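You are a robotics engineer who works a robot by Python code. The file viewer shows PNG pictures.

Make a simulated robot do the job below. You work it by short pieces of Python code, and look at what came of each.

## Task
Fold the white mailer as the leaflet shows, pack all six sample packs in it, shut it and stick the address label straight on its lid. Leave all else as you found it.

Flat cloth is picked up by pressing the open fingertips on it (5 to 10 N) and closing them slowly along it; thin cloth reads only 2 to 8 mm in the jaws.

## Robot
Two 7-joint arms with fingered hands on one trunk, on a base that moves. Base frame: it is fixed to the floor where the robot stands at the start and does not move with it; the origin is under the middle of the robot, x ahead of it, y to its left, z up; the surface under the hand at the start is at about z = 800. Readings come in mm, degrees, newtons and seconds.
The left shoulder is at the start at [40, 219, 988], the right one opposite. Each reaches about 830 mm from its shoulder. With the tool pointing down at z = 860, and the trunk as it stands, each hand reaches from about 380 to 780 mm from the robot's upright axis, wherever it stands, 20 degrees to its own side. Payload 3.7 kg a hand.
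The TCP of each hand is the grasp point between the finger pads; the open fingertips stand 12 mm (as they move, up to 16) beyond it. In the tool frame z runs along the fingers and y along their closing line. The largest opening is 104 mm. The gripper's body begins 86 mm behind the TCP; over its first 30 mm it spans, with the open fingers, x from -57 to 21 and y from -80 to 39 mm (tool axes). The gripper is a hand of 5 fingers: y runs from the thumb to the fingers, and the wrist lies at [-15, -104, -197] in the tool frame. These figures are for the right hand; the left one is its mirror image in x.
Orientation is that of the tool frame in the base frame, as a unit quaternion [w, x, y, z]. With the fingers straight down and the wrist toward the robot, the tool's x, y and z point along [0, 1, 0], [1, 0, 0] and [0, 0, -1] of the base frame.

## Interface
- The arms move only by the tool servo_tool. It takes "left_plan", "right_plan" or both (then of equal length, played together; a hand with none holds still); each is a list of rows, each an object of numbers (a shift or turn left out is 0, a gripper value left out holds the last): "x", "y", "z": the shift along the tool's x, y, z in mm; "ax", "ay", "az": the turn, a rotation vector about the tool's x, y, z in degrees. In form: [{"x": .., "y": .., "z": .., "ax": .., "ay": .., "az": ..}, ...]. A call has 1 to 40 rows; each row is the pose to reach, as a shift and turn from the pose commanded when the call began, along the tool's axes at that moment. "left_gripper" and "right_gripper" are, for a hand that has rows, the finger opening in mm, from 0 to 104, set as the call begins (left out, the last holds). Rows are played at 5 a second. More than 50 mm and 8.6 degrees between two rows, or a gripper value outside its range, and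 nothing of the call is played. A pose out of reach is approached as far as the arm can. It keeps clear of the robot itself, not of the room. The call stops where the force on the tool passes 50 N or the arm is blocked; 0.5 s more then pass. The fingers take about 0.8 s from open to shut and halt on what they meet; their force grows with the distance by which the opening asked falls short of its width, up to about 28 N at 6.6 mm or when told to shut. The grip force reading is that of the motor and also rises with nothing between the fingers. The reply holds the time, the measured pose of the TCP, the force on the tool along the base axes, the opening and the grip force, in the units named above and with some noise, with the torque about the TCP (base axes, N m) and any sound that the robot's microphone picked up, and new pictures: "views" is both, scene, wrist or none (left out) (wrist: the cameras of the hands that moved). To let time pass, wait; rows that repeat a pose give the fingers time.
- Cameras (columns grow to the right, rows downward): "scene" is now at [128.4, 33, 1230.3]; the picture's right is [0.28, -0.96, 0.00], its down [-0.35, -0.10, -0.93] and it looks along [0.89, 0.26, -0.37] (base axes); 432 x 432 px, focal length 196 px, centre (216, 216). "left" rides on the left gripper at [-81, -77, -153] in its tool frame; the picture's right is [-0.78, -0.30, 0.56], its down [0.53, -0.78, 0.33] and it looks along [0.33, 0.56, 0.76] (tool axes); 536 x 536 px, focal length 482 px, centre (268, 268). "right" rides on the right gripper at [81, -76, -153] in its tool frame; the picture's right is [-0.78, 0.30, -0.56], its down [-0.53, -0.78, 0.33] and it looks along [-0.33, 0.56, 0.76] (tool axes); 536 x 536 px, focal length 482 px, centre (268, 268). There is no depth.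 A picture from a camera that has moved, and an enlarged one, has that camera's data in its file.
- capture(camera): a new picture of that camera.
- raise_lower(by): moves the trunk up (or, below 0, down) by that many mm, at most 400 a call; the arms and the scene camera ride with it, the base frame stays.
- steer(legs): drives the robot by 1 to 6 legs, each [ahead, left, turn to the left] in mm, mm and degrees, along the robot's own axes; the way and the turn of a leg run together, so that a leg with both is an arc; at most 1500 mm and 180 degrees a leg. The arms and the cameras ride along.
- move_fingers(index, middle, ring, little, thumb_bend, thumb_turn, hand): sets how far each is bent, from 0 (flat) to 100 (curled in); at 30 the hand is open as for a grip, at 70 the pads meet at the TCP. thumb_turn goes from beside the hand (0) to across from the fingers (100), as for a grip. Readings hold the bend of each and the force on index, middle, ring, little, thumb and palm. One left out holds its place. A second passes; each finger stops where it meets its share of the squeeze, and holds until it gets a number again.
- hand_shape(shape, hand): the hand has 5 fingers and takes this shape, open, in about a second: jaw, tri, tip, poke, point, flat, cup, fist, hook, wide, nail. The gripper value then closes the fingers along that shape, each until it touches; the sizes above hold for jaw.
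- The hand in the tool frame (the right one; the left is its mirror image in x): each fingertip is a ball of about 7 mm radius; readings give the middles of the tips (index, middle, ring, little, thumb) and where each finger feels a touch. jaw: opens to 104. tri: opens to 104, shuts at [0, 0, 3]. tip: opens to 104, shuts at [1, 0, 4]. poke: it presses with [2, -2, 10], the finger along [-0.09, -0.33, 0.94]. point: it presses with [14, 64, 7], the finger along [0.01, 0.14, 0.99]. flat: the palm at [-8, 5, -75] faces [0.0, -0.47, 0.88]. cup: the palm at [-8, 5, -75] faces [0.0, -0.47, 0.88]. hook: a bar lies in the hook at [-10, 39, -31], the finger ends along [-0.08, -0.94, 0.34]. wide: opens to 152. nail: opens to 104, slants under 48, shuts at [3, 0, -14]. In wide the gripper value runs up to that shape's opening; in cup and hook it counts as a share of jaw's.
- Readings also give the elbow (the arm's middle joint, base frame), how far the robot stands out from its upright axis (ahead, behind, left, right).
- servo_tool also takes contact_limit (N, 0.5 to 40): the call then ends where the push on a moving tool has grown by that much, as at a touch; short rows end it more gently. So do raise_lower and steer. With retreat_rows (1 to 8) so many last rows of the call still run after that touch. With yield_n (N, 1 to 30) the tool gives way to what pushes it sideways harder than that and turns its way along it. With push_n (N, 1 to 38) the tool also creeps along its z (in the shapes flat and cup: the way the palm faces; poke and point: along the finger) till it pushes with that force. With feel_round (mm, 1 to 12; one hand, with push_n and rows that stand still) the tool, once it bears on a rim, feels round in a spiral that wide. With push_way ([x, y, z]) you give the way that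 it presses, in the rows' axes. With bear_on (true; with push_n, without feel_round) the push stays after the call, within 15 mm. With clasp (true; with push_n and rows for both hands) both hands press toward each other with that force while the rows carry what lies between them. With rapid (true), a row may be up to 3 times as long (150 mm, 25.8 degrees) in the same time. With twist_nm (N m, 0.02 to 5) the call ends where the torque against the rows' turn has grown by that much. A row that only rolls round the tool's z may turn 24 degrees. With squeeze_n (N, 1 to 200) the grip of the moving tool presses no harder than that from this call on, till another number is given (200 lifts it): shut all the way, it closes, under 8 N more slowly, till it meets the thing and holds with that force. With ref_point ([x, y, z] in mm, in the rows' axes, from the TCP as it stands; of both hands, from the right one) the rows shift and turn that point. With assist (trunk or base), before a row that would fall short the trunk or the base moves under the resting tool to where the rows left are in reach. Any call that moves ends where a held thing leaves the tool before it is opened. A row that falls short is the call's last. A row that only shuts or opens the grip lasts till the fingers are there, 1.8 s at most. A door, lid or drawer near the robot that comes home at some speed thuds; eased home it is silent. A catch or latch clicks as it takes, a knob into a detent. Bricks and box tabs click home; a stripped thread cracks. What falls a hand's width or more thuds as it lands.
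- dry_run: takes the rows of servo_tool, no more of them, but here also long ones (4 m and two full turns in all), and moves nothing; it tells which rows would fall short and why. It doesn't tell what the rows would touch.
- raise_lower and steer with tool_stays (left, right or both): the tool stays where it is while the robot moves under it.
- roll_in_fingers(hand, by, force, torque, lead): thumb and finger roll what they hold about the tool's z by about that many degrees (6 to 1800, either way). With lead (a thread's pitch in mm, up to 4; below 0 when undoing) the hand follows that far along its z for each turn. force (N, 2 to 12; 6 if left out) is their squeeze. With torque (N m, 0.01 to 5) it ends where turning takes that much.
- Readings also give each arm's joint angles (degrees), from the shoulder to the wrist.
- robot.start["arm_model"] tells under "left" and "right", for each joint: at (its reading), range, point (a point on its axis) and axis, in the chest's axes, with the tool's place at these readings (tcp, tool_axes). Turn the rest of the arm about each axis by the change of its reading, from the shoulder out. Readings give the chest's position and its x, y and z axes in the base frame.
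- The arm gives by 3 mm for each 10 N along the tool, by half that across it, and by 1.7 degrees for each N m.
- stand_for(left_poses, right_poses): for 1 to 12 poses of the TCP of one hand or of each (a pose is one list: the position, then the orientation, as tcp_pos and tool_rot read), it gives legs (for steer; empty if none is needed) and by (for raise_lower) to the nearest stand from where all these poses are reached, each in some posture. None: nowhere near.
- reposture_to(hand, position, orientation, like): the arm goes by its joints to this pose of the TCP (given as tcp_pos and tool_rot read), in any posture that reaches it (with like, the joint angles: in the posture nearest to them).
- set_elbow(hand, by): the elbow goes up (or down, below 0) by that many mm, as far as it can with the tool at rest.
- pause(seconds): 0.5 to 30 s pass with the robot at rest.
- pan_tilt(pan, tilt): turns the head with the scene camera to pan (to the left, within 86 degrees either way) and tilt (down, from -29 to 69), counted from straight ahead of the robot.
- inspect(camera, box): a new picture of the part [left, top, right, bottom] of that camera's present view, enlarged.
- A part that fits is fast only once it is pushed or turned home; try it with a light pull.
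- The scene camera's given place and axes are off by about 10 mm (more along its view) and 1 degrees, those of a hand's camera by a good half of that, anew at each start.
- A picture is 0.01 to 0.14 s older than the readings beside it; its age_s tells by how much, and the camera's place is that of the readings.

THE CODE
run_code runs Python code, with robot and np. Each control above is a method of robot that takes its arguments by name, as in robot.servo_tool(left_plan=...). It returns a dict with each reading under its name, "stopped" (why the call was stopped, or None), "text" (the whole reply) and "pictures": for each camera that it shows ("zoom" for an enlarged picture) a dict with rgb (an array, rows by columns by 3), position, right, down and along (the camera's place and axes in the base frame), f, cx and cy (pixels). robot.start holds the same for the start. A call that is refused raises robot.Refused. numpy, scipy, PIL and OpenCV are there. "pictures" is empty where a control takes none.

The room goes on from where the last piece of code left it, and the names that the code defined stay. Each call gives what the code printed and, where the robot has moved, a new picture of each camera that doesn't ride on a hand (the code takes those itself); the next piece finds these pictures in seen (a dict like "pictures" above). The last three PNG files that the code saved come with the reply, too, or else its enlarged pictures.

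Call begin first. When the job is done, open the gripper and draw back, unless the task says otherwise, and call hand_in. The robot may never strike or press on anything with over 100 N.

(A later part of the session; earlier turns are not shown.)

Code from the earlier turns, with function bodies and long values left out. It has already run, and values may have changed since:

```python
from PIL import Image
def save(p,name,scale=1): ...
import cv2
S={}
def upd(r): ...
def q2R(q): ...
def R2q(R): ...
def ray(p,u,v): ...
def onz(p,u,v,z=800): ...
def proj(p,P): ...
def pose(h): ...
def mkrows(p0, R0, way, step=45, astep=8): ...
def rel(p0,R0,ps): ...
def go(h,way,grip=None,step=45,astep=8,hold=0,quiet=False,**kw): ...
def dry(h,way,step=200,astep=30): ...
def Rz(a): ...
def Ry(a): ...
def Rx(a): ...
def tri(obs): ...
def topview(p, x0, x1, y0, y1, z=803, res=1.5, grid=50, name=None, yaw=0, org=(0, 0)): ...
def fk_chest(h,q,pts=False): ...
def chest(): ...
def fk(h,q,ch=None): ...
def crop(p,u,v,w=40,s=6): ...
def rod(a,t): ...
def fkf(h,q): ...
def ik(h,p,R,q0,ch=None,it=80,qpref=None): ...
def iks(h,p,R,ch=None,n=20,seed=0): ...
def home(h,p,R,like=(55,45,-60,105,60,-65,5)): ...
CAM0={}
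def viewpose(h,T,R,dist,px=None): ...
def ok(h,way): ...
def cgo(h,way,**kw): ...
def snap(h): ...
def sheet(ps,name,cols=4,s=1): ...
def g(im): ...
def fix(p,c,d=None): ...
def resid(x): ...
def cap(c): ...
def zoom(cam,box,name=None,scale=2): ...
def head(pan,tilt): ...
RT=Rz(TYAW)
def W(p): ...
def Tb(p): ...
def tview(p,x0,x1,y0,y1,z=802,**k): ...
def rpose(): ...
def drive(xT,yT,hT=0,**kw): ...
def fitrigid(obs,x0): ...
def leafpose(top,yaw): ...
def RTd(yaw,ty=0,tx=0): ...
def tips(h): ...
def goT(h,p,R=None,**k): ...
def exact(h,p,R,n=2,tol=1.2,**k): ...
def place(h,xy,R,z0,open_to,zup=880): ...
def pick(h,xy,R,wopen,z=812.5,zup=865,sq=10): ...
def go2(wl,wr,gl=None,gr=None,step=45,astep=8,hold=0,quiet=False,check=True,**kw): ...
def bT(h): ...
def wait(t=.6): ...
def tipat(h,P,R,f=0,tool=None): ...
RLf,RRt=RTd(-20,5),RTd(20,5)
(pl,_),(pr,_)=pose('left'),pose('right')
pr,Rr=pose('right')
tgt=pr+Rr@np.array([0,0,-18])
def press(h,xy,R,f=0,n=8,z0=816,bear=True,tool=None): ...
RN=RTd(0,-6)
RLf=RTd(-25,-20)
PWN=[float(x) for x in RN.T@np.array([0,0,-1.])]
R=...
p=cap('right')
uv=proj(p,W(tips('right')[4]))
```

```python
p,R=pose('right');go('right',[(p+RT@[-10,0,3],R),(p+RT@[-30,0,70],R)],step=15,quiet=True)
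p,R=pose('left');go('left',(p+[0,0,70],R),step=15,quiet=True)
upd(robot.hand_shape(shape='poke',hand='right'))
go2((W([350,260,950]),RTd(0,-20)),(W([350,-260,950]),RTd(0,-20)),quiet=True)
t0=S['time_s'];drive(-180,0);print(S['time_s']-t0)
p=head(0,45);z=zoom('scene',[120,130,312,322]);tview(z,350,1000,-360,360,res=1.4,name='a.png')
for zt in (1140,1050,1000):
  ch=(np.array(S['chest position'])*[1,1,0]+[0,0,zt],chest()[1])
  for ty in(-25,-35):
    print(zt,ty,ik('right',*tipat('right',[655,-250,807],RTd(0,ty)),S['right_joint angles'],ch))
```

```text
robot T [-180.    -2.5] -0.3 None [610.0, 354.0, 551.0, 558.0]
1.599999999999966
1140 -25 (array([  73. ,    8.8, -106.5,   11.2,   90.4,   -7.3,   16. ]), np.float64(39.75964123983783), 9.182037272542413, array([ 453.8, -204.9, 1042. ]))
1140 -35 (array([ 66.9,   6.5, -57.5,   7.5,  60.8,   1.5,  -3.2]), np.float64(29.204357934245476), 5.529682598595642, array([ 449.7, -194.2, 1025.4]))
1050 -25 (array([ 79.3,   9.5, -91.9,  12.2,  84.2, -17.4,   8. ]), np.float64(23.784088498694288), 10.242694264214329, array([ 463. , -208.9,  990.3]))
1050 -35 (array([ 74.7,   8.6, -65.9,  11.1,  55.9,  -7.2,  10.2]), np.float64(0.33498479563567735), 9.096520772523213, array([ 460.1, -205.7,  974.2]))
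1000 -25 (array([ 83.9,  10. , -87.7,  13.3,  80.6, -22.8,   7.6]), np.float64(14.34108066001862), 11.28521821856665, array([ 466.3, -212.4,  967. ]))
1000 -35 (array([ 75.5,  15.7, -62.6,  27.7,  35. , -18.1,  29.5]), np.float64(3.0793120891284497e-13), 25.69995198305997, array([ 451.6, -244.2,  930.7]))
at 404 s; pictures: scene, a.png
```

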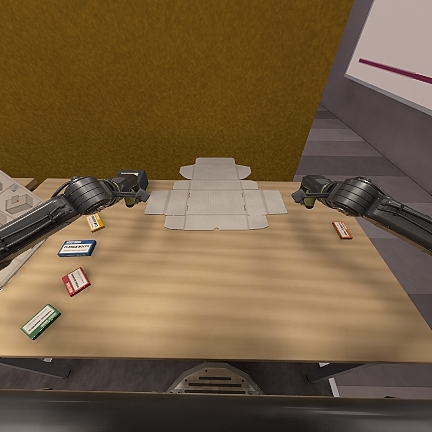

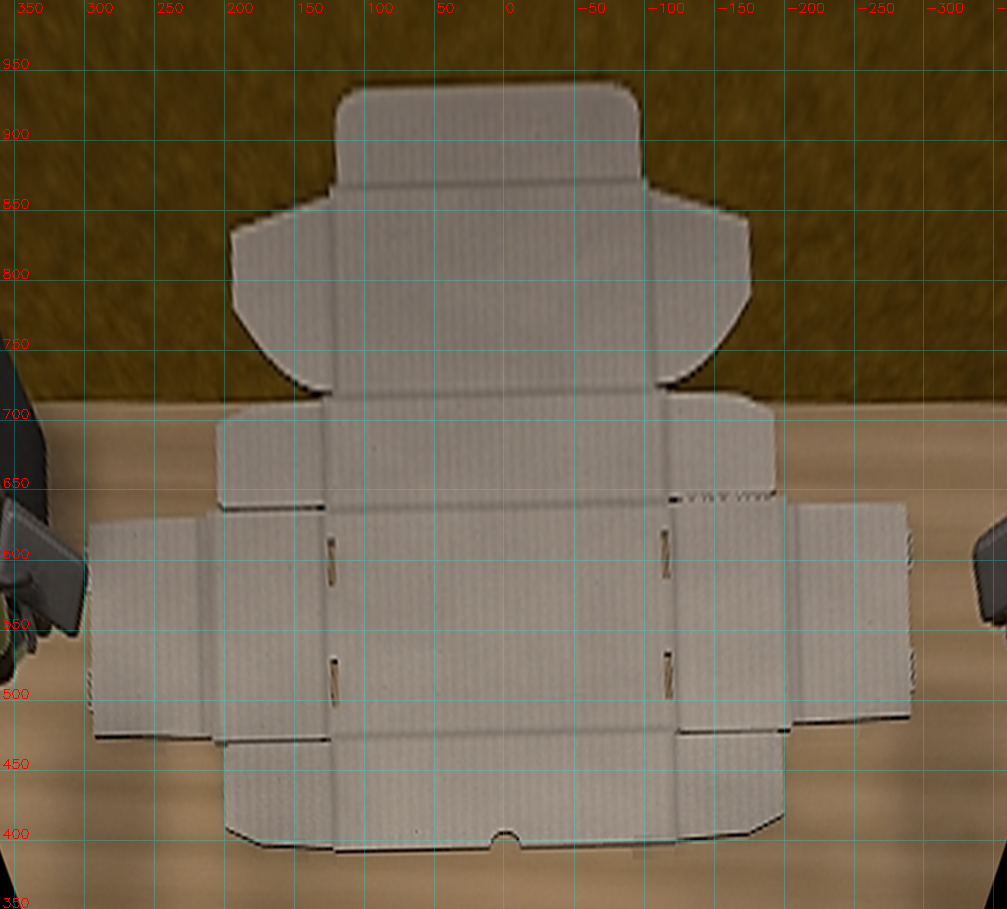

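```python
go2((W([380,240,1060]),RTd(0,-30)),(W([380,-240,1060]),RTd(0,-30)),quiet=True)
upd(robot.raise_lower(by=-150));print(S['chest position'])
RH=RTd(0,-34)
go2([tipat('left',[500,232,880],RH),tipat('left',[643,232,830],RH)],[tipat('right',[500,-235,880],RH),tipat('right',[653,-235,830],RH)])
go2(tipat('left',[643,232,815],RH),tipat('right',[653,-235,815],RH),step=5)
print(tips('left')[0],tips('right')[0],S['left_elbow'],S['right_elbow'],S['left_joint angles'])
sheet([cap('left'),cap('right')],'a.png',s=1.4)
```

```text
[138.0, 78.2, 996.5]
left t=410.5 T=[641.8 232.3 828.5] F_T=[ 0.3 -0.1  0. ] w=0.0 ff=[0.0, 0.0, 0.1, 0.1, 0.0, 0.0] stop=
right t=410.5 T=[ 650.9 -240.7  832.9] F_T=[-0.1 -0.2  0. ] w=0.0 ff=[0.0, 0.0, 0.1, 0.0, 0.1, 0.1] stop=
left t=412.7 T=[640.2 234.8 817.7] F_T=[-1.  -0.6 -0.3] w=0.0 ff=[0.0, 0.0, 0.0, 0.0, 0.1, 0.0] stop=
right t=412.7 T=[ 650.7 -233.7  818.3] F_T=[0.4 0.4 0. ] w=0.0 ff=[0.1, 0.0, 0.0, 0.0, 0.0, 0.0] stop=
[642.6 233.1 816. ] [ 653.3 -231.6  815.8] [498.9, 360.3, 915.3] [450.8, -242.6, 938.3] [72.6, 20.5, -56.9, 41.2, 26.9, -27.4, 34.3]
at 413 s; pictures: scene, a.png
```

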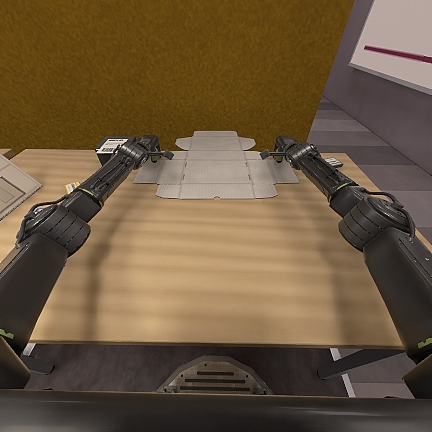

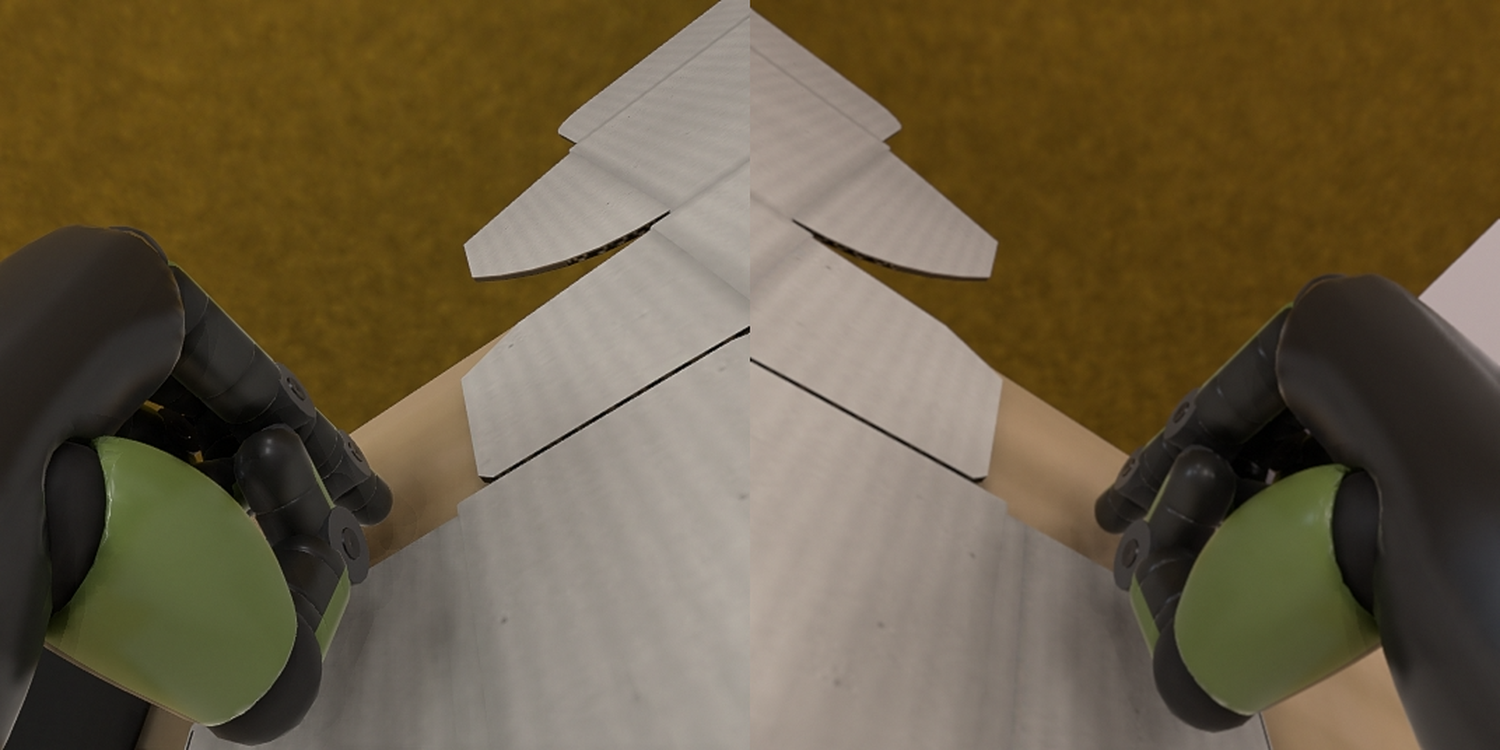

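```python
for h,xy in(('left',[643,232]),('right',[653,-235])):
    go(h,tipat(h,xy+[802],RH),step=1,contact_limit=2);print(tips(h)[0])
PW=[float(x) for x in RH.T@np.array([0,0,-1.])]
(pl,_),(pr,_)=pose('left'),pose('right')
go2([(pl,RH)]*3+[(pl+RT@[-65,-2,0],RH)],[(pr,RH)]*3+[(pr+RT@[-75,-2,0],RH)],step=4,push_n=3,push_way=PW,hold=1)
print(tips('left')[0],tips('right')[0])
z=zoom('scene',[120,110,312,302]);tview(z,250,900,-360,360,res=1.3,name='a.png')
```

```text
left t=415.9 T=[641.6 233.7 809.1] F_T=[-0.7  0.5  2.5] w=0.0 ff=[1.2, 0.0, 0.0, 0.0, 0.1, 0.0] stop=stopped in row 13 (left hand): the force on the tool changed by as much as was asked; the 
[643.9 232.  807.4]
right t=419.2 T=[ 650.5 -235.9  807.6] F_T=[0.7 0.1 1.2] w=0.0 ff=[1.8, 0.0, 0.0, 0.0, 0.0, 0.0] stop=stopped in row 14 (right hand): the force on the tool changed by as much as was asked; the
[ 654.2 -233.7  804.6]
left t=424.0 T=[575.7 232.1 807.7] F_T=[0.4 1.4 3.1] w=0.0 ff=[3.4, 0.1, 0.1, 0.1, 0.1, 0.1] stop=
right t=424.0 T=[ 575.7 -238.1  806.7] F_T=[0.7 0.3 3.8] w=0.0 ff=[3.3, 0.0, 0.0, 0.1, 0.0, 0.1] stop=
[580.3 229.7 806.2] [ 576.2 -235.9  803.7]
at 424 s; pictures: scene, a.png
```

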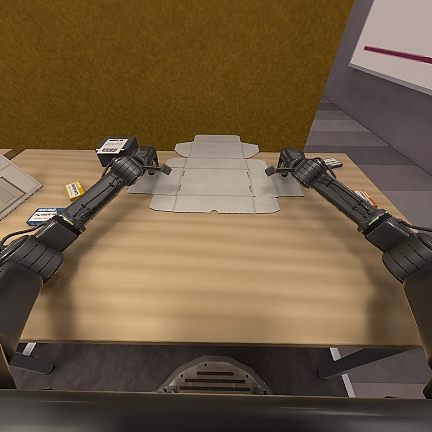

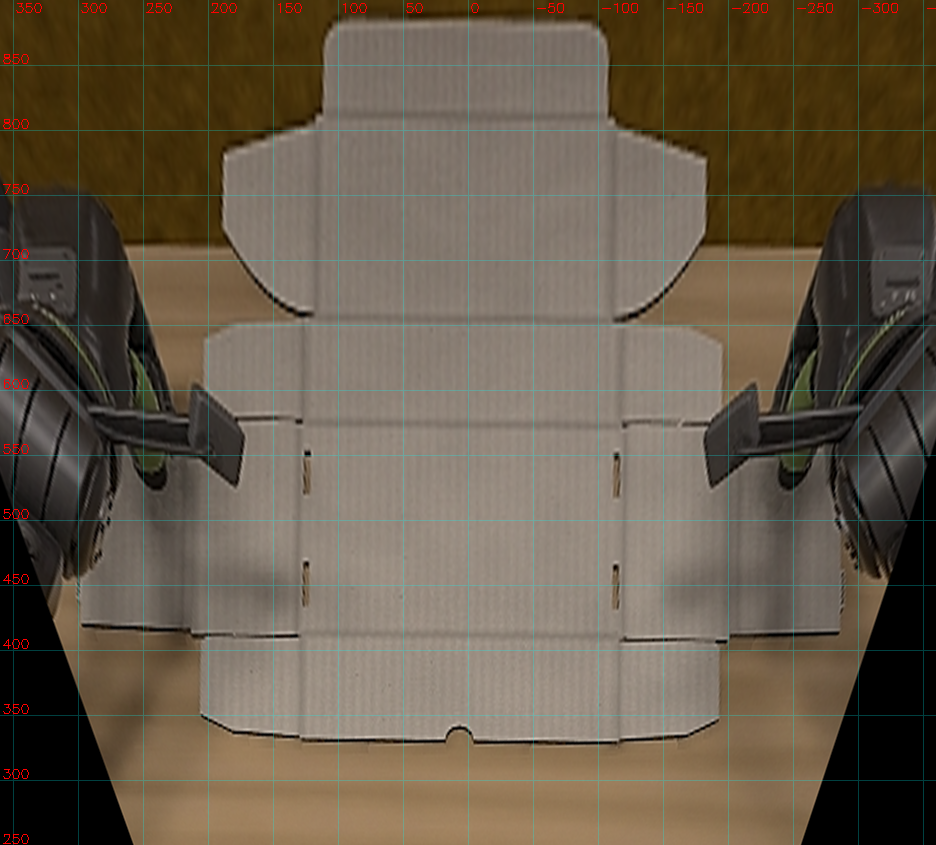

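```python
(pl,_),(pr,_)=pose('left'),pose('right')
RH2=RTd(0,-15)
tl,tr=tips('left')[0],tips('right')[0]
go2([(pl,RH)]*2+[tipat('left',[480,tl[1]-8,tl[2]],RH)],[(pr,RH)]*2+[tipat('right',[478,tr[1]-8,tr[2]],RH)],step=6,push_n=3,push_way=PW,hold=1)
print(tips('left')[0],tips('right')[0],S['left_elbow'],S['right_elbow'])
(pl,_),(pr,_)=pose('left'),pose('right')
go2((pl+RT@[8,0,25],RH),(pr+RT@[8,0,25],RH),step=10,quiet=True)
upd(robot.raise_lower(by=110))
drive(-330,0)
go2(tipat('left',[300,300,950],RH2),tipat('right',[300,-300,950],RH2),quiet=True)
p=head(0,45);z=zoom('scene',[120,110,312,302]);tview(z,150,800,-360,360,res=1.3,name='a.png')
```

```text
left t=427.1 T=[544.6 225.  817.7] F_T=[ 0.1  0.6 -0.6] w=0.0 ff=[0.1, 0.1, 0.1, 0.1, 0.1, 0.0] stop=stopped in row 9 (left hand): the arm was blocked (forearm on something outside); the comm
right t=427.1 T=[ 543.5 -243.1  809.3] F_T=[ 0.8 -0.2  0.5] w=0.0 ff=[0.1, 0.0, 0.1, 0.0, 0.0, 0.1] stop=stopped in row 9 (left hand): the arm was blocked (forearm on something outside); the comm
[546.5 222.8 815.4] [ 544.5 -241.6  806.6] [449.1, 437.4, 860.7] [374.5, -344.5, 887.5]
robot T [-328.9   -1.8] -0.5 None [757.0, 377.0, 464.0, 476.0]
at 435 s; hardest press of base, trunk or arm so far: 51 N; pictures: scene, a.png
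```

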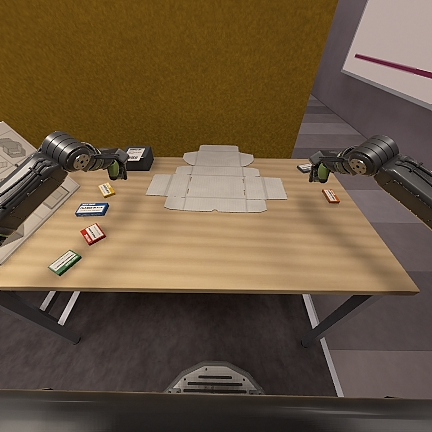

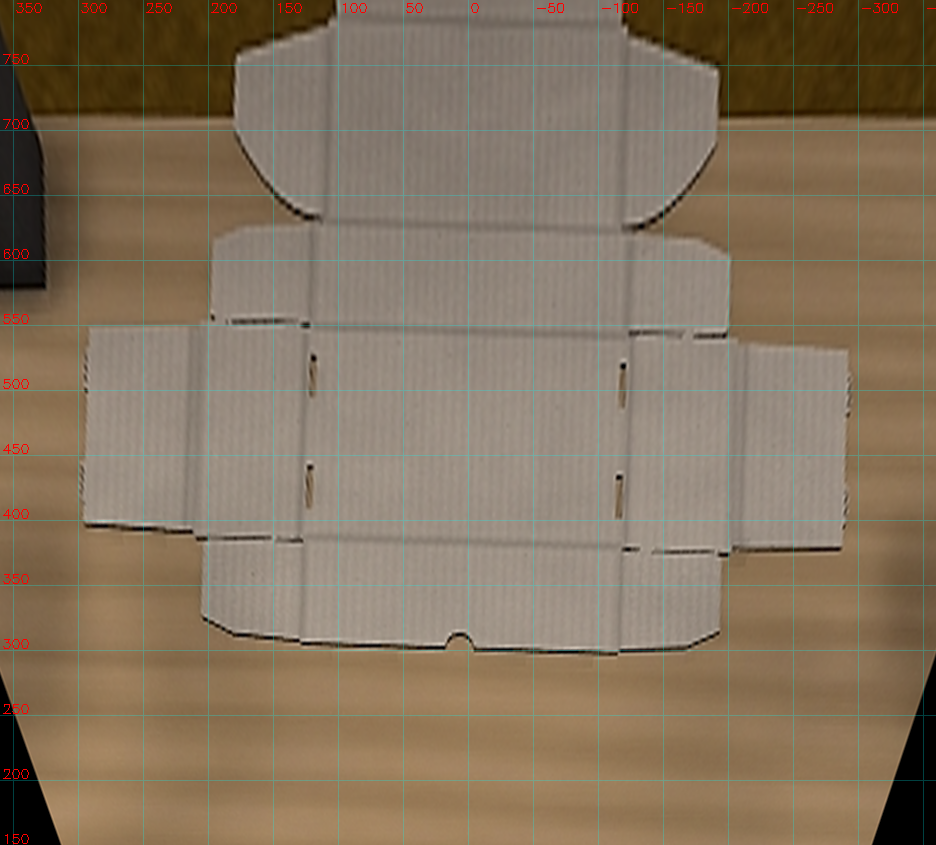

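```python
def bT(h):
    return f"{h} t={S['time_s']} T={Tb(pose(h)[0])} F={RT.T@np.array(S[h+'_ft_force'])} w={S[h+'_width']} ff={S[h+'_finger forces']} elbow={Tb(S[h+'_elbow']).round()} {(S['stopped'] or '')[:100]}"
brief=bT
upd(robot.raise_lower(by=50));print(S['chest position'],bT('left'),bT('right'))
p=head(25,45);uv=proj(p,W([220,430,810]));z=zoom('scene',[uv[0]-80,uv[1]-80,uv[0]+80,uv[1]+80],'b.png');tview(z,0,520,300,620,z=811,res=1.8,name='a.png')
```

```text
[-8.3, 92.8, 1154.8] left t=436.4 T=[ 301.3  302.3 1004.7] F=[-0.4  0.5 -0.9] w=0.0 ff=[0.1, 0.0, 0.0, 0.0, 0.0, 0.1] elbow=[ -92.  456. 1074.]  right t=436.4 T=[ 296.8 -305.6 1003.7] F=[-0.1  0.5 -0.4] w=0.0 ff=[0.1, 0.1, 0.0, 0.0, 0.0, 0.1] elbow=[-102. -469. 1102.]
at 438 s; hardest press of base, trunk or arm so far: 51 N; pictures: scene, b.png, a.png
```

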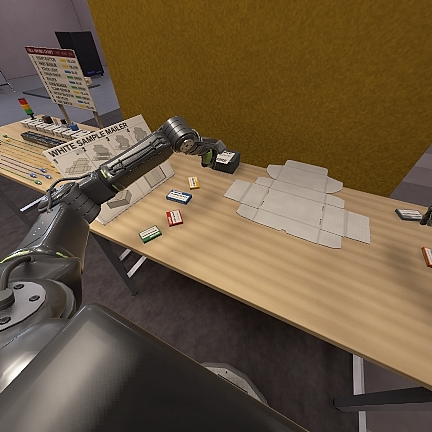

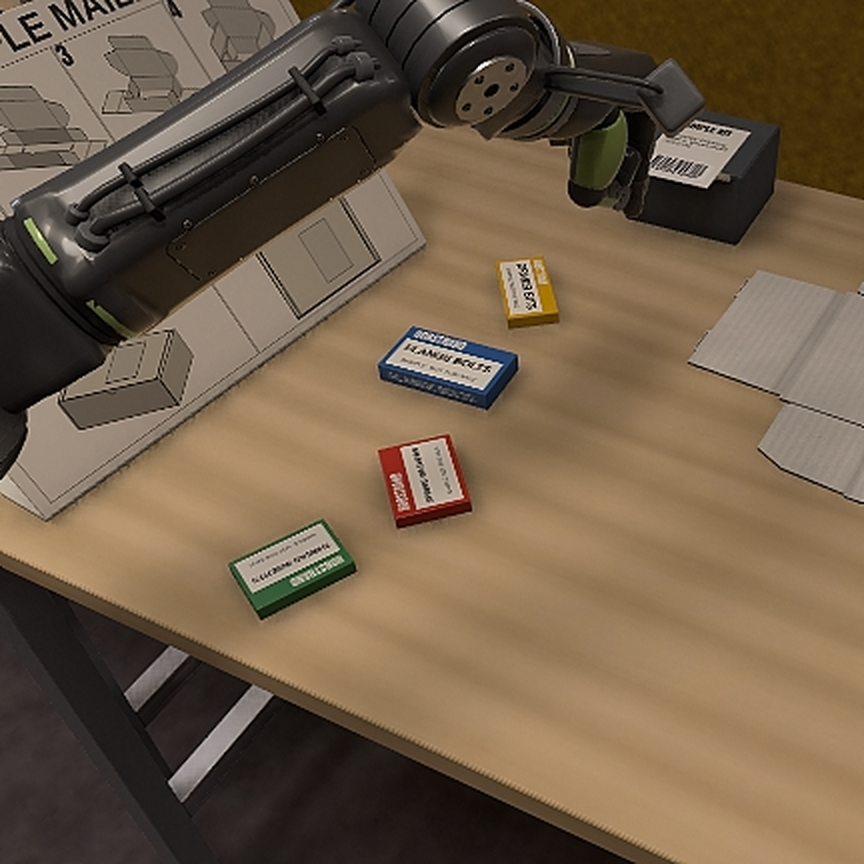

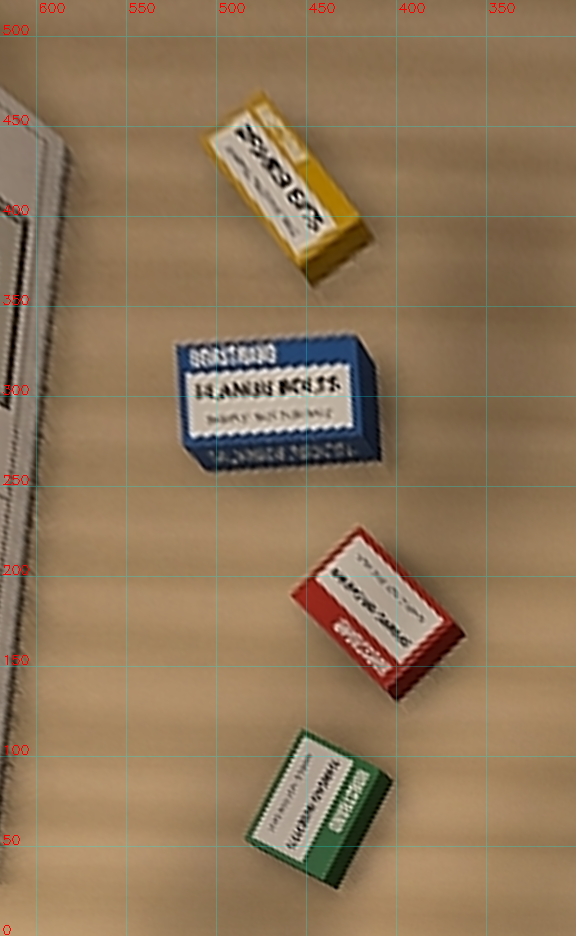

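```python
def elbows_ok(zmin=950):
    for h in('left','right'):
        if S[h+'_elbow'][2]<zmin:
            upd(robot.set_elbow(hand=h,by=float(zmin+50-S[h+'_elbow'][2])));print('elbow raised',h,S[h+'_elbow'])
def hook_down(xl,xr,R):
    go2(tipat('left',list(xl)+[850],R),tipat('right',list(xr)+[850],R),quiet=True)
    elbows_ok(980)
    go2(tipat('left',list(xl)+[814],R),tipat('right',list(xr)+[814],R),step=8,quiet=True)
    for h,xy in(('left',xl),('right',xr)):
        go(h,tipat(h,list(xy)+[801],R),step=1,contact_limit=2,quiet=True);print(tips(h)[0])
def hook_pull(xl,xr,R,seg=50):
    PW=[float(x) for x in R.T@np.array([0,0,-1.])]
    tl,tr=tips('left')[0],tips('right')[0];n=int(np.ceil(max(np.linalg.norm(np.array(xl)-tl[:2]),np.linalg.norm(np.array(xr)-tr[:2]))/seg))
    for i in range(1,n+1):
        a=tl[:2]+(np.array(xl)-tl[:2])*i/n;b=tr[:2]+(np.array(xr)-tr[:2])*i/n
        r=go2([pose('left')]*2+[tipat('left',list(a)+[tips('left')[0][2]],R)],[pose('right')]*2+[tipat('right',list(b)+[tips('right')[0][2]],R)],step=5,push_n=3,push_way=PW,hold=1,quiet=True)
        print(tips('left')[0],tips('right')[0],S['left_elbow'][2],S['right_elbow'][2],S['stopped'])
        if r['stopped'] or min(S['left_elbow'][2],S['right_elbow'][2])<935: return False
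    return True
def unhook(dz=30):
    (pl,Rl),(pr,Rr)=pose('left'),pose('right');go2((pl+RT@[8,0,dz],Rl),(pr+RT@[8,0,dz],Rr),step=10,quiet=True)
go2(tipat('left',[200,260,1000],RH2),tipat('right',[200,-260,1000],RH2),quiet=True)
drive(-200,0)
RH=RTd(0,-20)
hook_down([562,235],[547,-240],RH)
hook_pull([390,218],[390,-257],RH)
head(0,50);z=zoom('scene',[100,110,332,342]);tview(z,50,700,-360,360,res=1.3,name='a.png')
```

```text
robot T [-201.3    1.9] -0.4 None [566.0, 349.0, 564.0, 565.0]
[562.8 237.7 806.4]
[ 546.4 -241.8  807.3]
[514.  232.1 807.5] [ 506.9 -243.2  806.3] 984.7 1004.0 None
[471.7 227.5 808.7] [ 469.6 -249.9  804.9] 970.2 997.1 None
[431.3 222.9 806.9] [ 429.4 -252.8  805.7] 961.8 990.2 None
[390.8 218.5 807.6] [ 390.5 -258.2  805.8] 950.9 988.7 None
at 462 s; hardest press of base, trunk or arm so far: 51 N; pictures: scene, a.png
```

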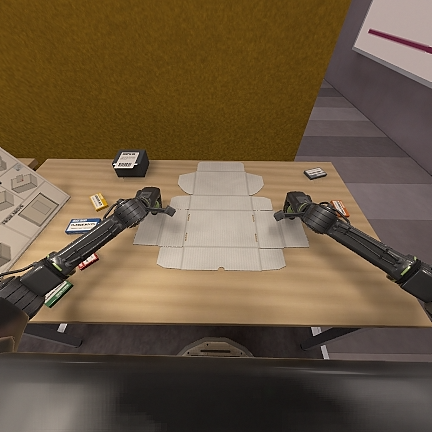

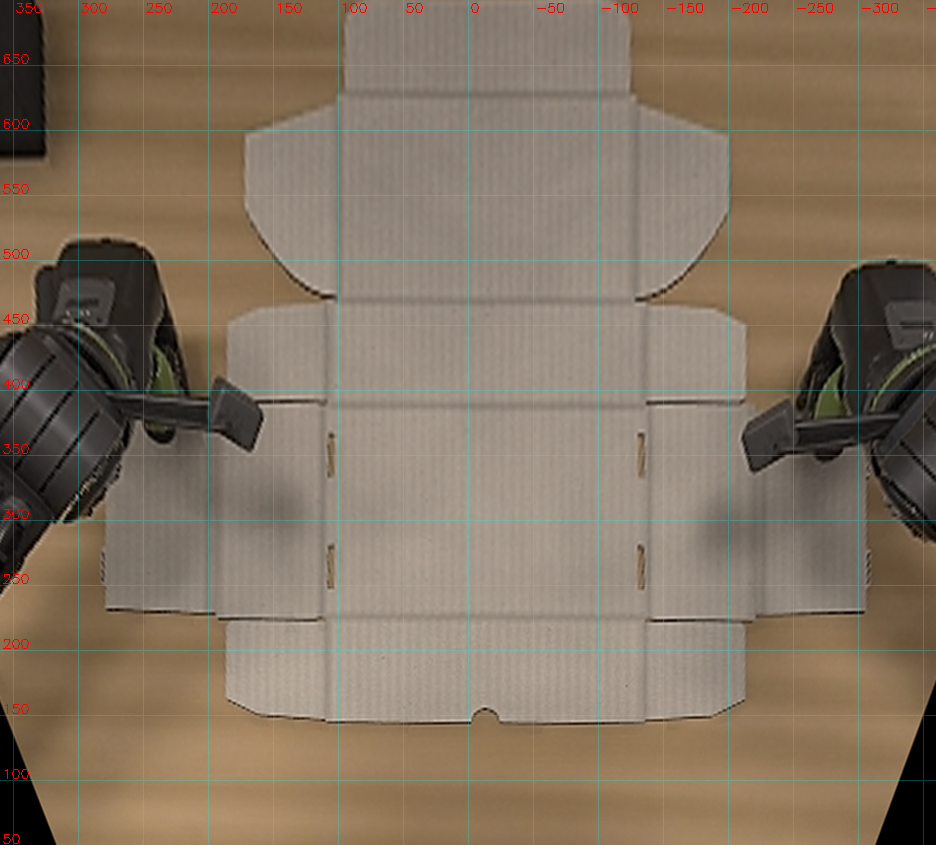

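```python
unhook(40)
drive(-390,-10)
RH=RTd(0,-10)
hook_down([398,218],[398,-257],RH)
hook_pull([280,218],[280,-257],RH)
unhook(30);upd(robot.raise_lower(by=0)) if False else None
drive(-450,-10)
hook_down([288,218],[288,-257],RH)
hook_pull([165,218],[165,-257],RH)
unhook(40)
go2(tipat('left',[120,330,950],RH),tipat('right',[120,-350,950],RH),quiet=True)
head(0,45);z=zoom('scene',[110,110,322,322],'b.png');tview(z,-150,500,-360,360,res=1.5,name='a.png')
```

```text
robot T [-392.5  -10.1] -0.6 None [639.0, 349.0, 493.0, 529.0]
Traceback (most recent call last):
  File "code52", line 5, in <module>
    hook_down([398,218],[398,-257],RH)
    ~~~~~~~~~^^^^^^^^^^^^^^^^^^^^^^^^^
  File "code51", line 7, in hook_down
    go2(tipat('left',list(xl)+[850],R),tipat('right',list(xr)+[850],R),quiet=True)
    ~~~^^^^^^^^^^^^^^^^^^^^^^^^^^^^^^^^^^^^^^^^^^^^^^^^^^^^^^^^^^^^^^^^^^^^^^^^^^^
  File "code38", line 16, in go2
    if 'every row is in reach' not in t: raise RuntimeError(t[:700])
                                         ^^^^^^^^^^^^^^^^^^^^^^^^^^^
RuntimeError: left hand would fall short: row 5 (row 5: the arm is stretched; short by 10.0 mm and 0.0 degrees; the last pose is in reach with the trunk moved by -100.0 mm; with assist the robot looks for a place from which the rows are in reach)
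right hand would fall short: row 5 (row 5: the arm is stretched; short by 13.0 mm and 1.0 degrees; no clear posture reaches the last pose from here; it does with the base 100.0 mm ahead and 0.0 to the left; with assist the robot looks for a place from which the rows are in reach)
left fingertips at the last pose, as now bent (base frame): [[734.0, 245.0, 851.0], [722.0, 258.0, 900.0], [719.0, 274.0, 907.0], [718.0, 287.0, 914.0], [723.0, 243.0, 894.0]]
right fing
at 466 s; hardest press of base, trunk or arm so far: 51 N; pictures: scene
```

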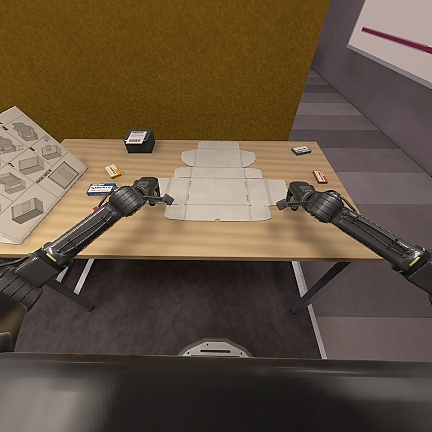

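```python
drive(-330,-10)
RH=RTd(0,-12)
hook_down([398,218],[398,-257],RH)
hook_pull([280,218],[280,-257],RH)
unhook(30)
drive(-430,-10)
hook_down([288,218],[288,-257],RH)
hook_pull([165,218],[165,-257],RH)
unhook(40)
go2(tipat('left',[120,330,950],RH),tipat('right',[120,-350,950],RH),quiet=True)
head(0,45);z=zoom('scene',[110,110,322,322],'b.png');tview(z,-150,500,-360,360,res=1.5,name='a.png')
```

```text
robot T [-332.4   -7.9] -0.5 None [639.0, 349.0, 493.0, 529.0]
[397.5 218.3 806.3]
[ 397.2 -257.2  806.4]
[355.5 216.5 808.1] [ 354.5 -256.7  805.9] 981.0 1007.7 None
[313.2 217.9 808.7] [ 318.4 -256.5  807.1] 968.4 997.6 None
[284.7 218.4 809.2] [ 274.4 -256.2  807.4] 963.4 992.5 None
robot T [-430.   -14.9] -0.3 None [666.0, 349.0, 475.0, 499.0]
[288.3 220.7 807.8]
[ 287.  -256.4  808.2]
[248.4 220.3 805.5] [ 242.5 -256.3  807. ] 968.5 990.8 None
[209.  218.5 807.2] [ 206.  -255.6  808.9] 958.6 982.7 None
[164.9 218.  806.7] [ 169.5 -257.9  807. ] 948.3 983.4 None
at 510 s; hardest press of base, trunk or arm so far: 51 N; pictures: scene, b.png, a.png
```

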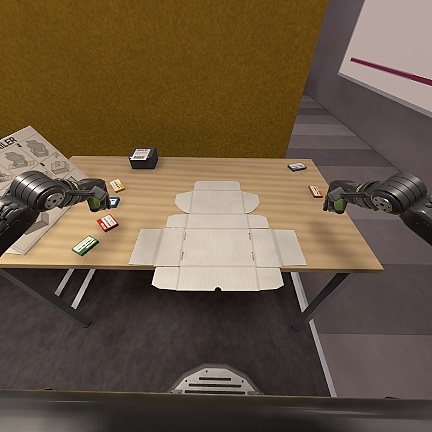

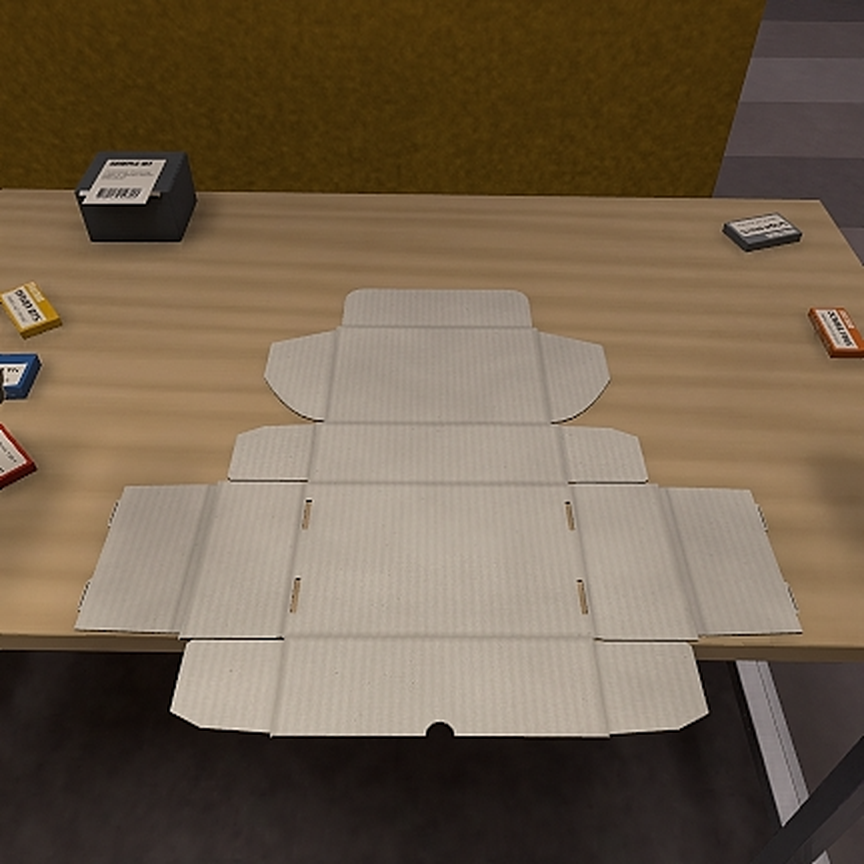

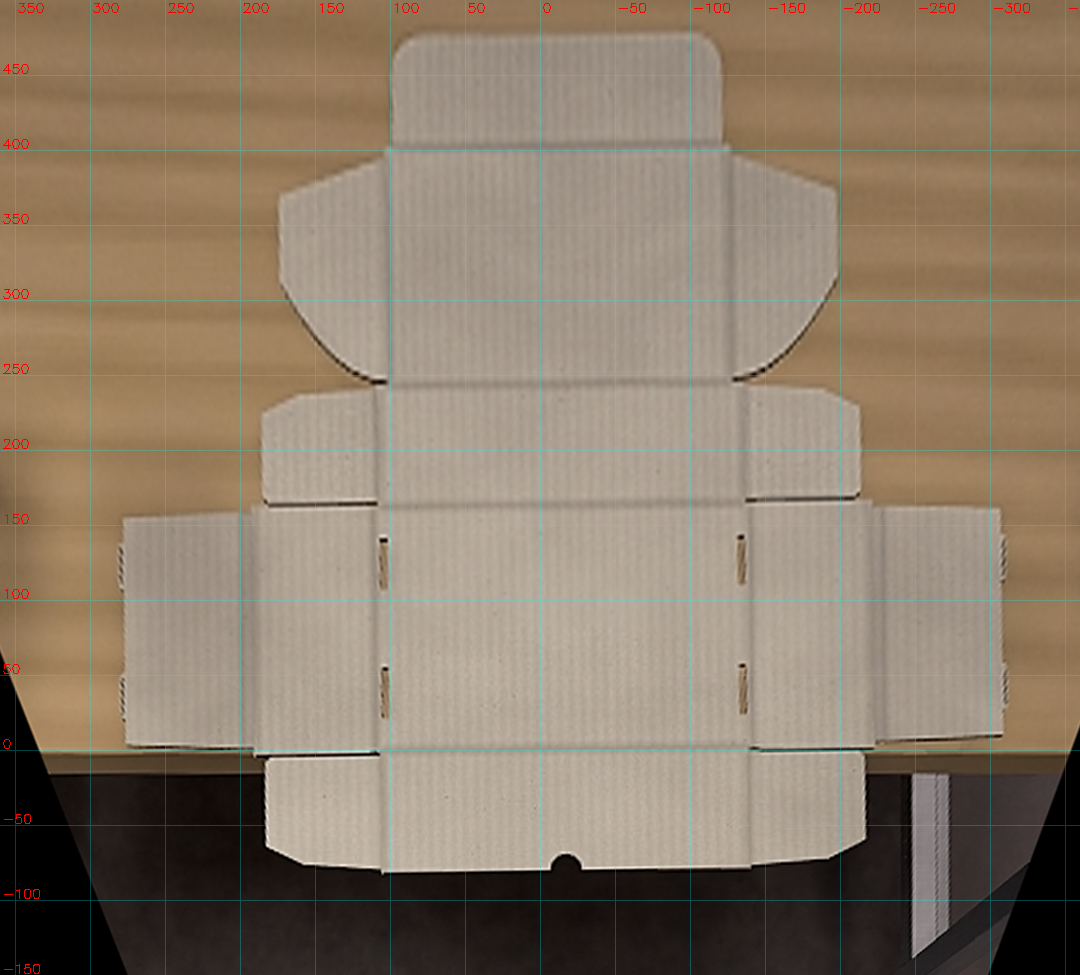

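```python
BX=dict(x=83.,y=-15.,yaw=.5,z=802.5,pitch=0.,roll=0.,F=0.,B=0.,eFL=0.,eFR=0.,eBL=0.,eBR=0.,sL=0.,sR=0.,tL=0.,tR=0.,iL=0.,iR=0.,lid=0.,tuck=0.,dL=0.,dR=0.)
HX,HY,WH,LD,LW,SO,ST,SI=82.,124.,79.5,158.,114.,80.,9.,79.
def Hm(R=np.eye(3),t=(0,0,0)):
    M=np.eye(4);M[:3,:3]=R;M[:3,3]=t;return M
def frames(b=None):
    # each panel frame: x = away from its crease, y = along crease (left of x), z = inner-face normal; table coordinates
    b=b or BX;F={}
    F['base']=Hm(Rz(b['yaw'])@Ry(b['pitch'])@Rx(b['roll']),(b['x'],b['y'],b['z']))
    def ch(par,t,dirn,ang): return F[par]@Hm(Rz(dirn)@Ry(-ang),(t[0],t[1],0))
    F['F']=ch('base',(-HX,0),180,b['F']);F['B']=ch('base',(HX,0),0,b['B'])
    F['eFL']=ch('F',(0,-122),-90,b['eFL']);F['eFR']=ch('F',(0,122),90,b['eFR'])
    F['eBL']=ch('B',(0,122),90,b['eBL']);F['eBR']=ch('B',(0,-122),-90,b['eBR'])
    for s_,sg in(('L',1),('R',-1)):
        F['s'+s_]=ch('base',(0,sg*HY),90*sg,b['s'+s_]);F['t'+s_]=ch('s'+s_,(SO,0),0,b['t'+s_]);F['i'+s_]=ch('t'+s_,(ST,0),0,b['i'+s_])
    F['lid']=ch('B',(WH,0),0,b['lid']);F['tuck']=ch('lid',(LD,0),0,b['tuck'])
    F['dL']=ch('lid',(0,LW),90,b['dL']);F['dR']=ch('lid',(0,-LW),-90,b['dR'])
    return F
ear=[(0,1),(77,2),(77,64),(53,76),(0,79)];dust=[(0,1),(15,3),(35,14),(55,38),(72,69),(72,127),(0,153)]
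mir=lambda P:[(a,-c) for a,c in P]
POLY=dict(base=[(-HX,-HY),(HX,-HY),(HX,HY),(-HX,HY)],F=[(0,-122),(WH,-122),(WH,-10),(WH-10,0),(WH,10),(WH,122),(0,122)],B=[(0,-122),(WH,-122),(WH,122),(0,122)],
 eFL=ear,eFR=mir(ear),eBL=mir(ear),eBR=ear,lid=[(0,-LW),(LD,-LW),(LD,LW),(0,LW)],tuck=[(0,-110),(55,-110),(69,-104),(75,-90),(75,90),(69,104),(55,110),(0,110)],dL=mir(dust),dR=dust)
for s_ in'LR':
    POLY['s'+s_]=[(0,-82),(SO,-82),(SO,82),(0,82)];POLY['t'+s_]=[(0,-79),(ST,-79),(ST,79),(0,79)]
    POLY['i'+s_]=[(0,-79),(SI,-76),(SI,-58),(SI+4,-56),(SI+4,-28),(SI,-26),(SI,26),(SI+4,28),(SI+4,56),(SI,58),(SI,76),(0,79)]
def PT(pan,x,y,z=0,b=None): return (frames(b)[pan]@np.array([x,y,z,1.]))[:3]
def overlay(p,name=None,s=2,b=None,only=None):
    im=np.array(Image.fromarray(p['rgb']).resize((int(p['rgb'].shape[1]*s),int(p['rgb'].shape[0]*s)),Image.LANCZOS));F=frames(b);ov=im.copy()
    for k,P in POLY.items():
        if only and k not in only: continue
        X=[W((F[k]@np.array([x,y,0,1.]))[:3]) for x,y in P]
        if min((x-p['position'])@p['along'] for x in X)<20: continue
        uv=np.array([proj(p,x)*s-.5 for x in X])
        cv2.polylines(ov,[(uv*8).astype(np.int32)],True,(255,0,0),1,cv2.LINE_AA,3)
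    im=cv2.addWeighted(ov,.6,im,.4,0)
    if name: save(im,name)
    return im
overlay(z,'a.png')
RHold=RTd(-70,-5)
cgo('left',[tipat('left',[90,100,900],RHold),tipat('left',[88,25,840],RHold)])
press('left',[88,25],RHold,n=12)
upd(robot.hand_shape(shape='flat',hand='right'));wait(.8)
RF=RTd(10,0)
way=[tipat('right',[-40,-250,900],RF,1),tipat('right',[-110,-70,850],RF,1),tipat('right',[-110,-70,770],RF,1),tipat('right',[-52,-70,770],RF,1)]
print(ok('right',way),ok('right',tipat('right',[20,-70,860],RF,1)),[ik('right',*w,S['right_joint angles']) for w in way])
```

```text
left t=513.8 T=[ 87.4  28.2 845.3] F=[ 0.6 -0.   0.1] w=0.0 ff=[0.0, 0.0, 0.1, 0.0, 0.0, 0.0] elbow=[-159.  340.  975.] 
left t=519.0 T=[ 92.6  23.1 813. ] F=[-1.8  1.4 10.7] w=0.0 ff=[10.9, 0.1, 0.1, 0.0, 0.0, 0.0] elbow=[-164.  326.  968.] 
NO: right hand would fall short: row 2, 3, 4, 5 (row 2: joint 4 at its end (1 is at the shoulder); short by 85.0 mm and 5.0 degrees; another posture of the arm reaches the last pose; with assist the robot looks for a place from which the rows are in reach)
False True [(array([ 19.6,  93.2, -48.7, 144. ,  28.1, -59.6,  71.6]), np.float64(160.78016525152148), 0.0, array([-110.5, -450.2, 1161.7])), (array([-26.8,   6.6, -47.2, 144. , -33.2, -92.5,  18.4]), np.float64(89.71861047482003), 0.0, array([-223.2, -141.3,  866.4])), (array([-17.1,  25.2, -55.2, 139.3, -27.6, -83.5,  45.3]), np.float64(3.8114596862765925e-13), 4.674592629939866, array([-177.7, -245. ,  870.8])), (array([ -1.7,  27. , -56.1, 134.7, -15.1, -86.9,  49.4]), np.float64(3.026543646210715e-13), 9.326553555241361, array([-100.9, -261.3,  864.7]))]
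at 521 s; hardest press of base, trunk or arm so far: 51 N; pictures: scene, a.png
```

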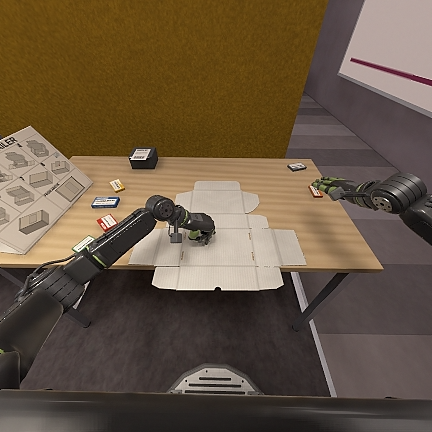

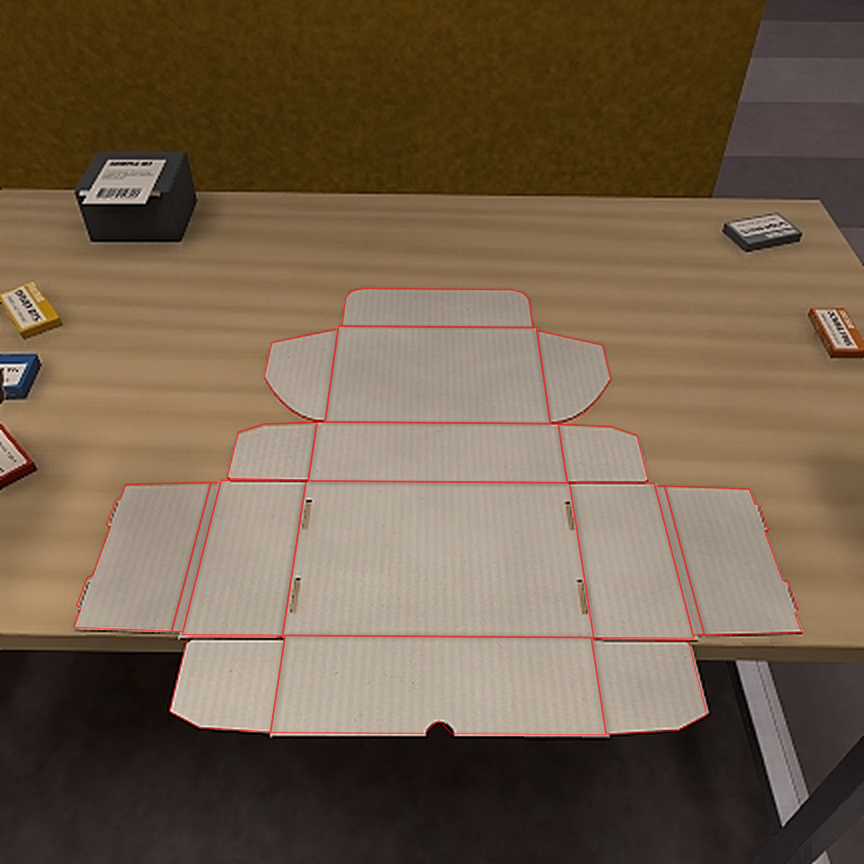

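```python
p,R=pose('left');go('left',(p+[0,0,25],R),step=10,quiet=True)
drive(-530,-15)
cgo('left',tipat('left',[88,25,840],RHold));elbows_ok(980)
press('left',[88,25],RHold,n=12)
RF=RTd(10,5)
way=[tipat('right',[-60,-200,900],RF,1),tipat('right',[-110,-70,850],RF,1),tipat('right',[-110,-70,765],RF,1),tipat('right',[-52,-70,765],RF,1)]
cgo('right',way,step=25)
print(tips('right'),bT('left'))
save(cap('right'),'a.png',1.5)
```

```text
robot T [-526.6  -11. ] -0.1 None [660.0, 349.0, 423.0, 578.0]
left t=525.4 T=[ 89.9  25.8 840.1] F=[0.9 0.4 0.6] w=0.0 ff=[0.0, 0.0, 0.1, 0.0, 0.1, 0.0] elbow=[-207.  264. 1014.] 
left t=530.8 T=[ 91.1  27.2 812.1] F=[-3.8 -0.9 12.8] w=0.0 ff=[12.1, 0.0, 0.0, 0.0, 0.1, 0.0] elbow=[-210.  255. 1004.] 
right t=535.9 T=[-157.5  -79.3  754.2] F=[-3.4 -0.2 -1.9] w=95.9 ff=[0.0, 0.9, 3.1, 0.1, 0.0, 0.0] elbow=[-322. -392.  934.] 
[[ -63.2  -51.3  769.5]
 [ -50.   -70.6  763.5]
 [ -54.6  -94.7  768.8]
 [ -71.1 -119.1  783.1]
 [-105.8  -29.6  795.8]] left t=535.9 T=[ 93.7  26.1 813.5] F=[ 3.5 -0.1  8. ] w=0.0 ff=[8.9, 0.0, 0.0, 0.0, 0.0, 0.0] elbow=[-211.  252. 1004.]
at 536 s; hardest press of base, trunk or arm so far: 51 N; pictures: scene, a.png
```

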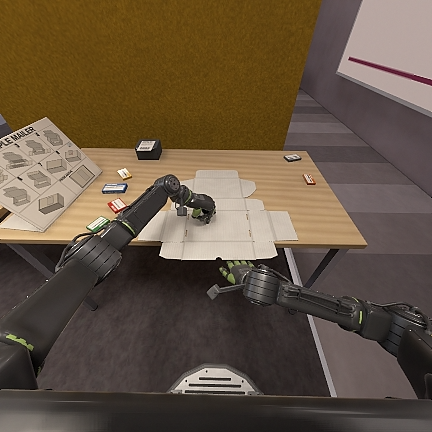

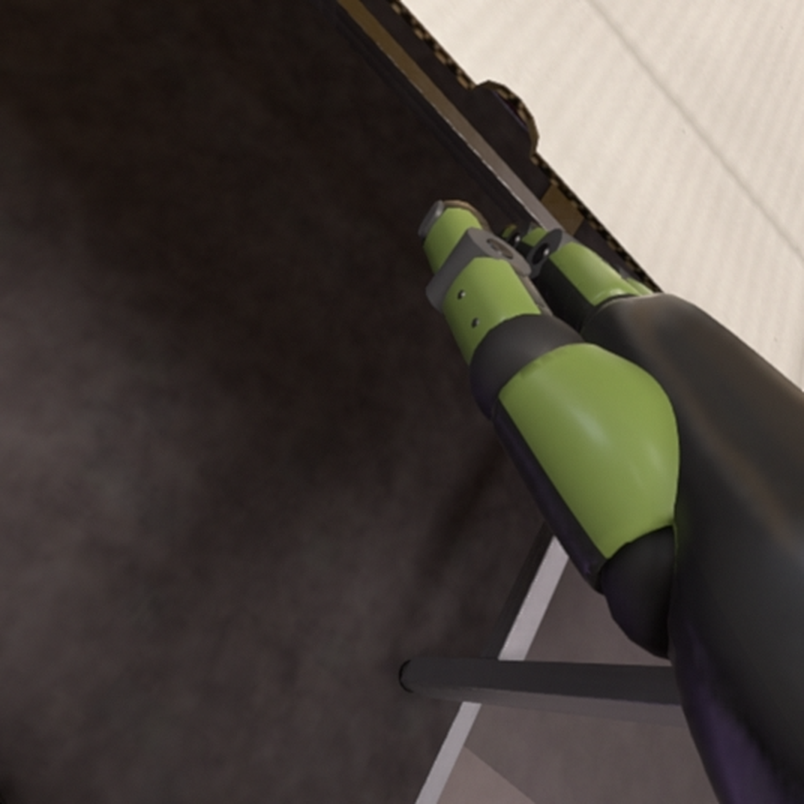

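```python
def FT_(h): return RT.T@np.array(S[h+'_ft_force'])
TM=np.array(S['right_fingertips'][1])
go('right',tipat('right',[-60,-70,775],RF,tool=TM),step=4);
go('right',tipat('right',[-60,-70,790],RF,tool=TM),step=4);
ims=[]
for th in (15,30,45,60):
    b=dict(BX,F=th);P=PT('F',60,55,-10.5,b)
    go('right',tipat('right',P,RF,tool=TM),step=4,quiet=True);wait(.6)
    print(th,P,tips('right')[1],FT_('right'),S['right_finger forces'],FT_('left'))
    z=zoom('scene',[150,170,310,330]);ims.append(overlay(z,b=b,s=1.5))
sheet(ims,'a.png',cols=2)
```

```text
right t=537.2 T=[-169.1  -79.6  766. ] F=[-0.3  1.  -2.1] w=95.9 ff=[0.0, 0.5, 1.0, 0.1, 0.0, 0.0] elbow=[-321. -391.  937.] 
right t=538.4 T=[-167.6  -78.3  779.9] F=[-3.3 -1.  -3.2] w=95.9 ff=[0.0, 3.8, 0.0, 0.0, 0.0, 0.1] elbow=[-317. -390.  940.] 
15 [-59.2 -71.2 807.9] [-59.1 -75.4 811.2] [-2.   0.4 -3.6] [0.1, 3.6, 0.0, 0.1, 0.0, 0.0] [ 1.7 -2.9  8.9]
30 [-55.7 -71.2 823.4] [-56.9 -71.3 823.9] [-2.5 -1.  -2.1] [0.0, 3.3, 0.1, 0.0, 0.0, 0.1] [-1.2  4.4 14.4]
45 [-48.4 -71.1 837.5] [-47.8 -70.9 840.2] [-3.3 -0.8 -2.2] [0.0, 3.4, 0.0, 0.0, 0.0, 0.0] [ 2.2  1.8 11. ]
60 [-37.6 -71.1 849.2] [-35.  -71.1 849.7] [-1.9 -0.6 -3.1] [0.0, 3.0, 0.0, 0.0, 0.1, 0.0] [-0.2  1.5 15. ]
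at 547 s; hardest press of base, trunk or arm so far: 51 N; pictures: scene, a.png
```

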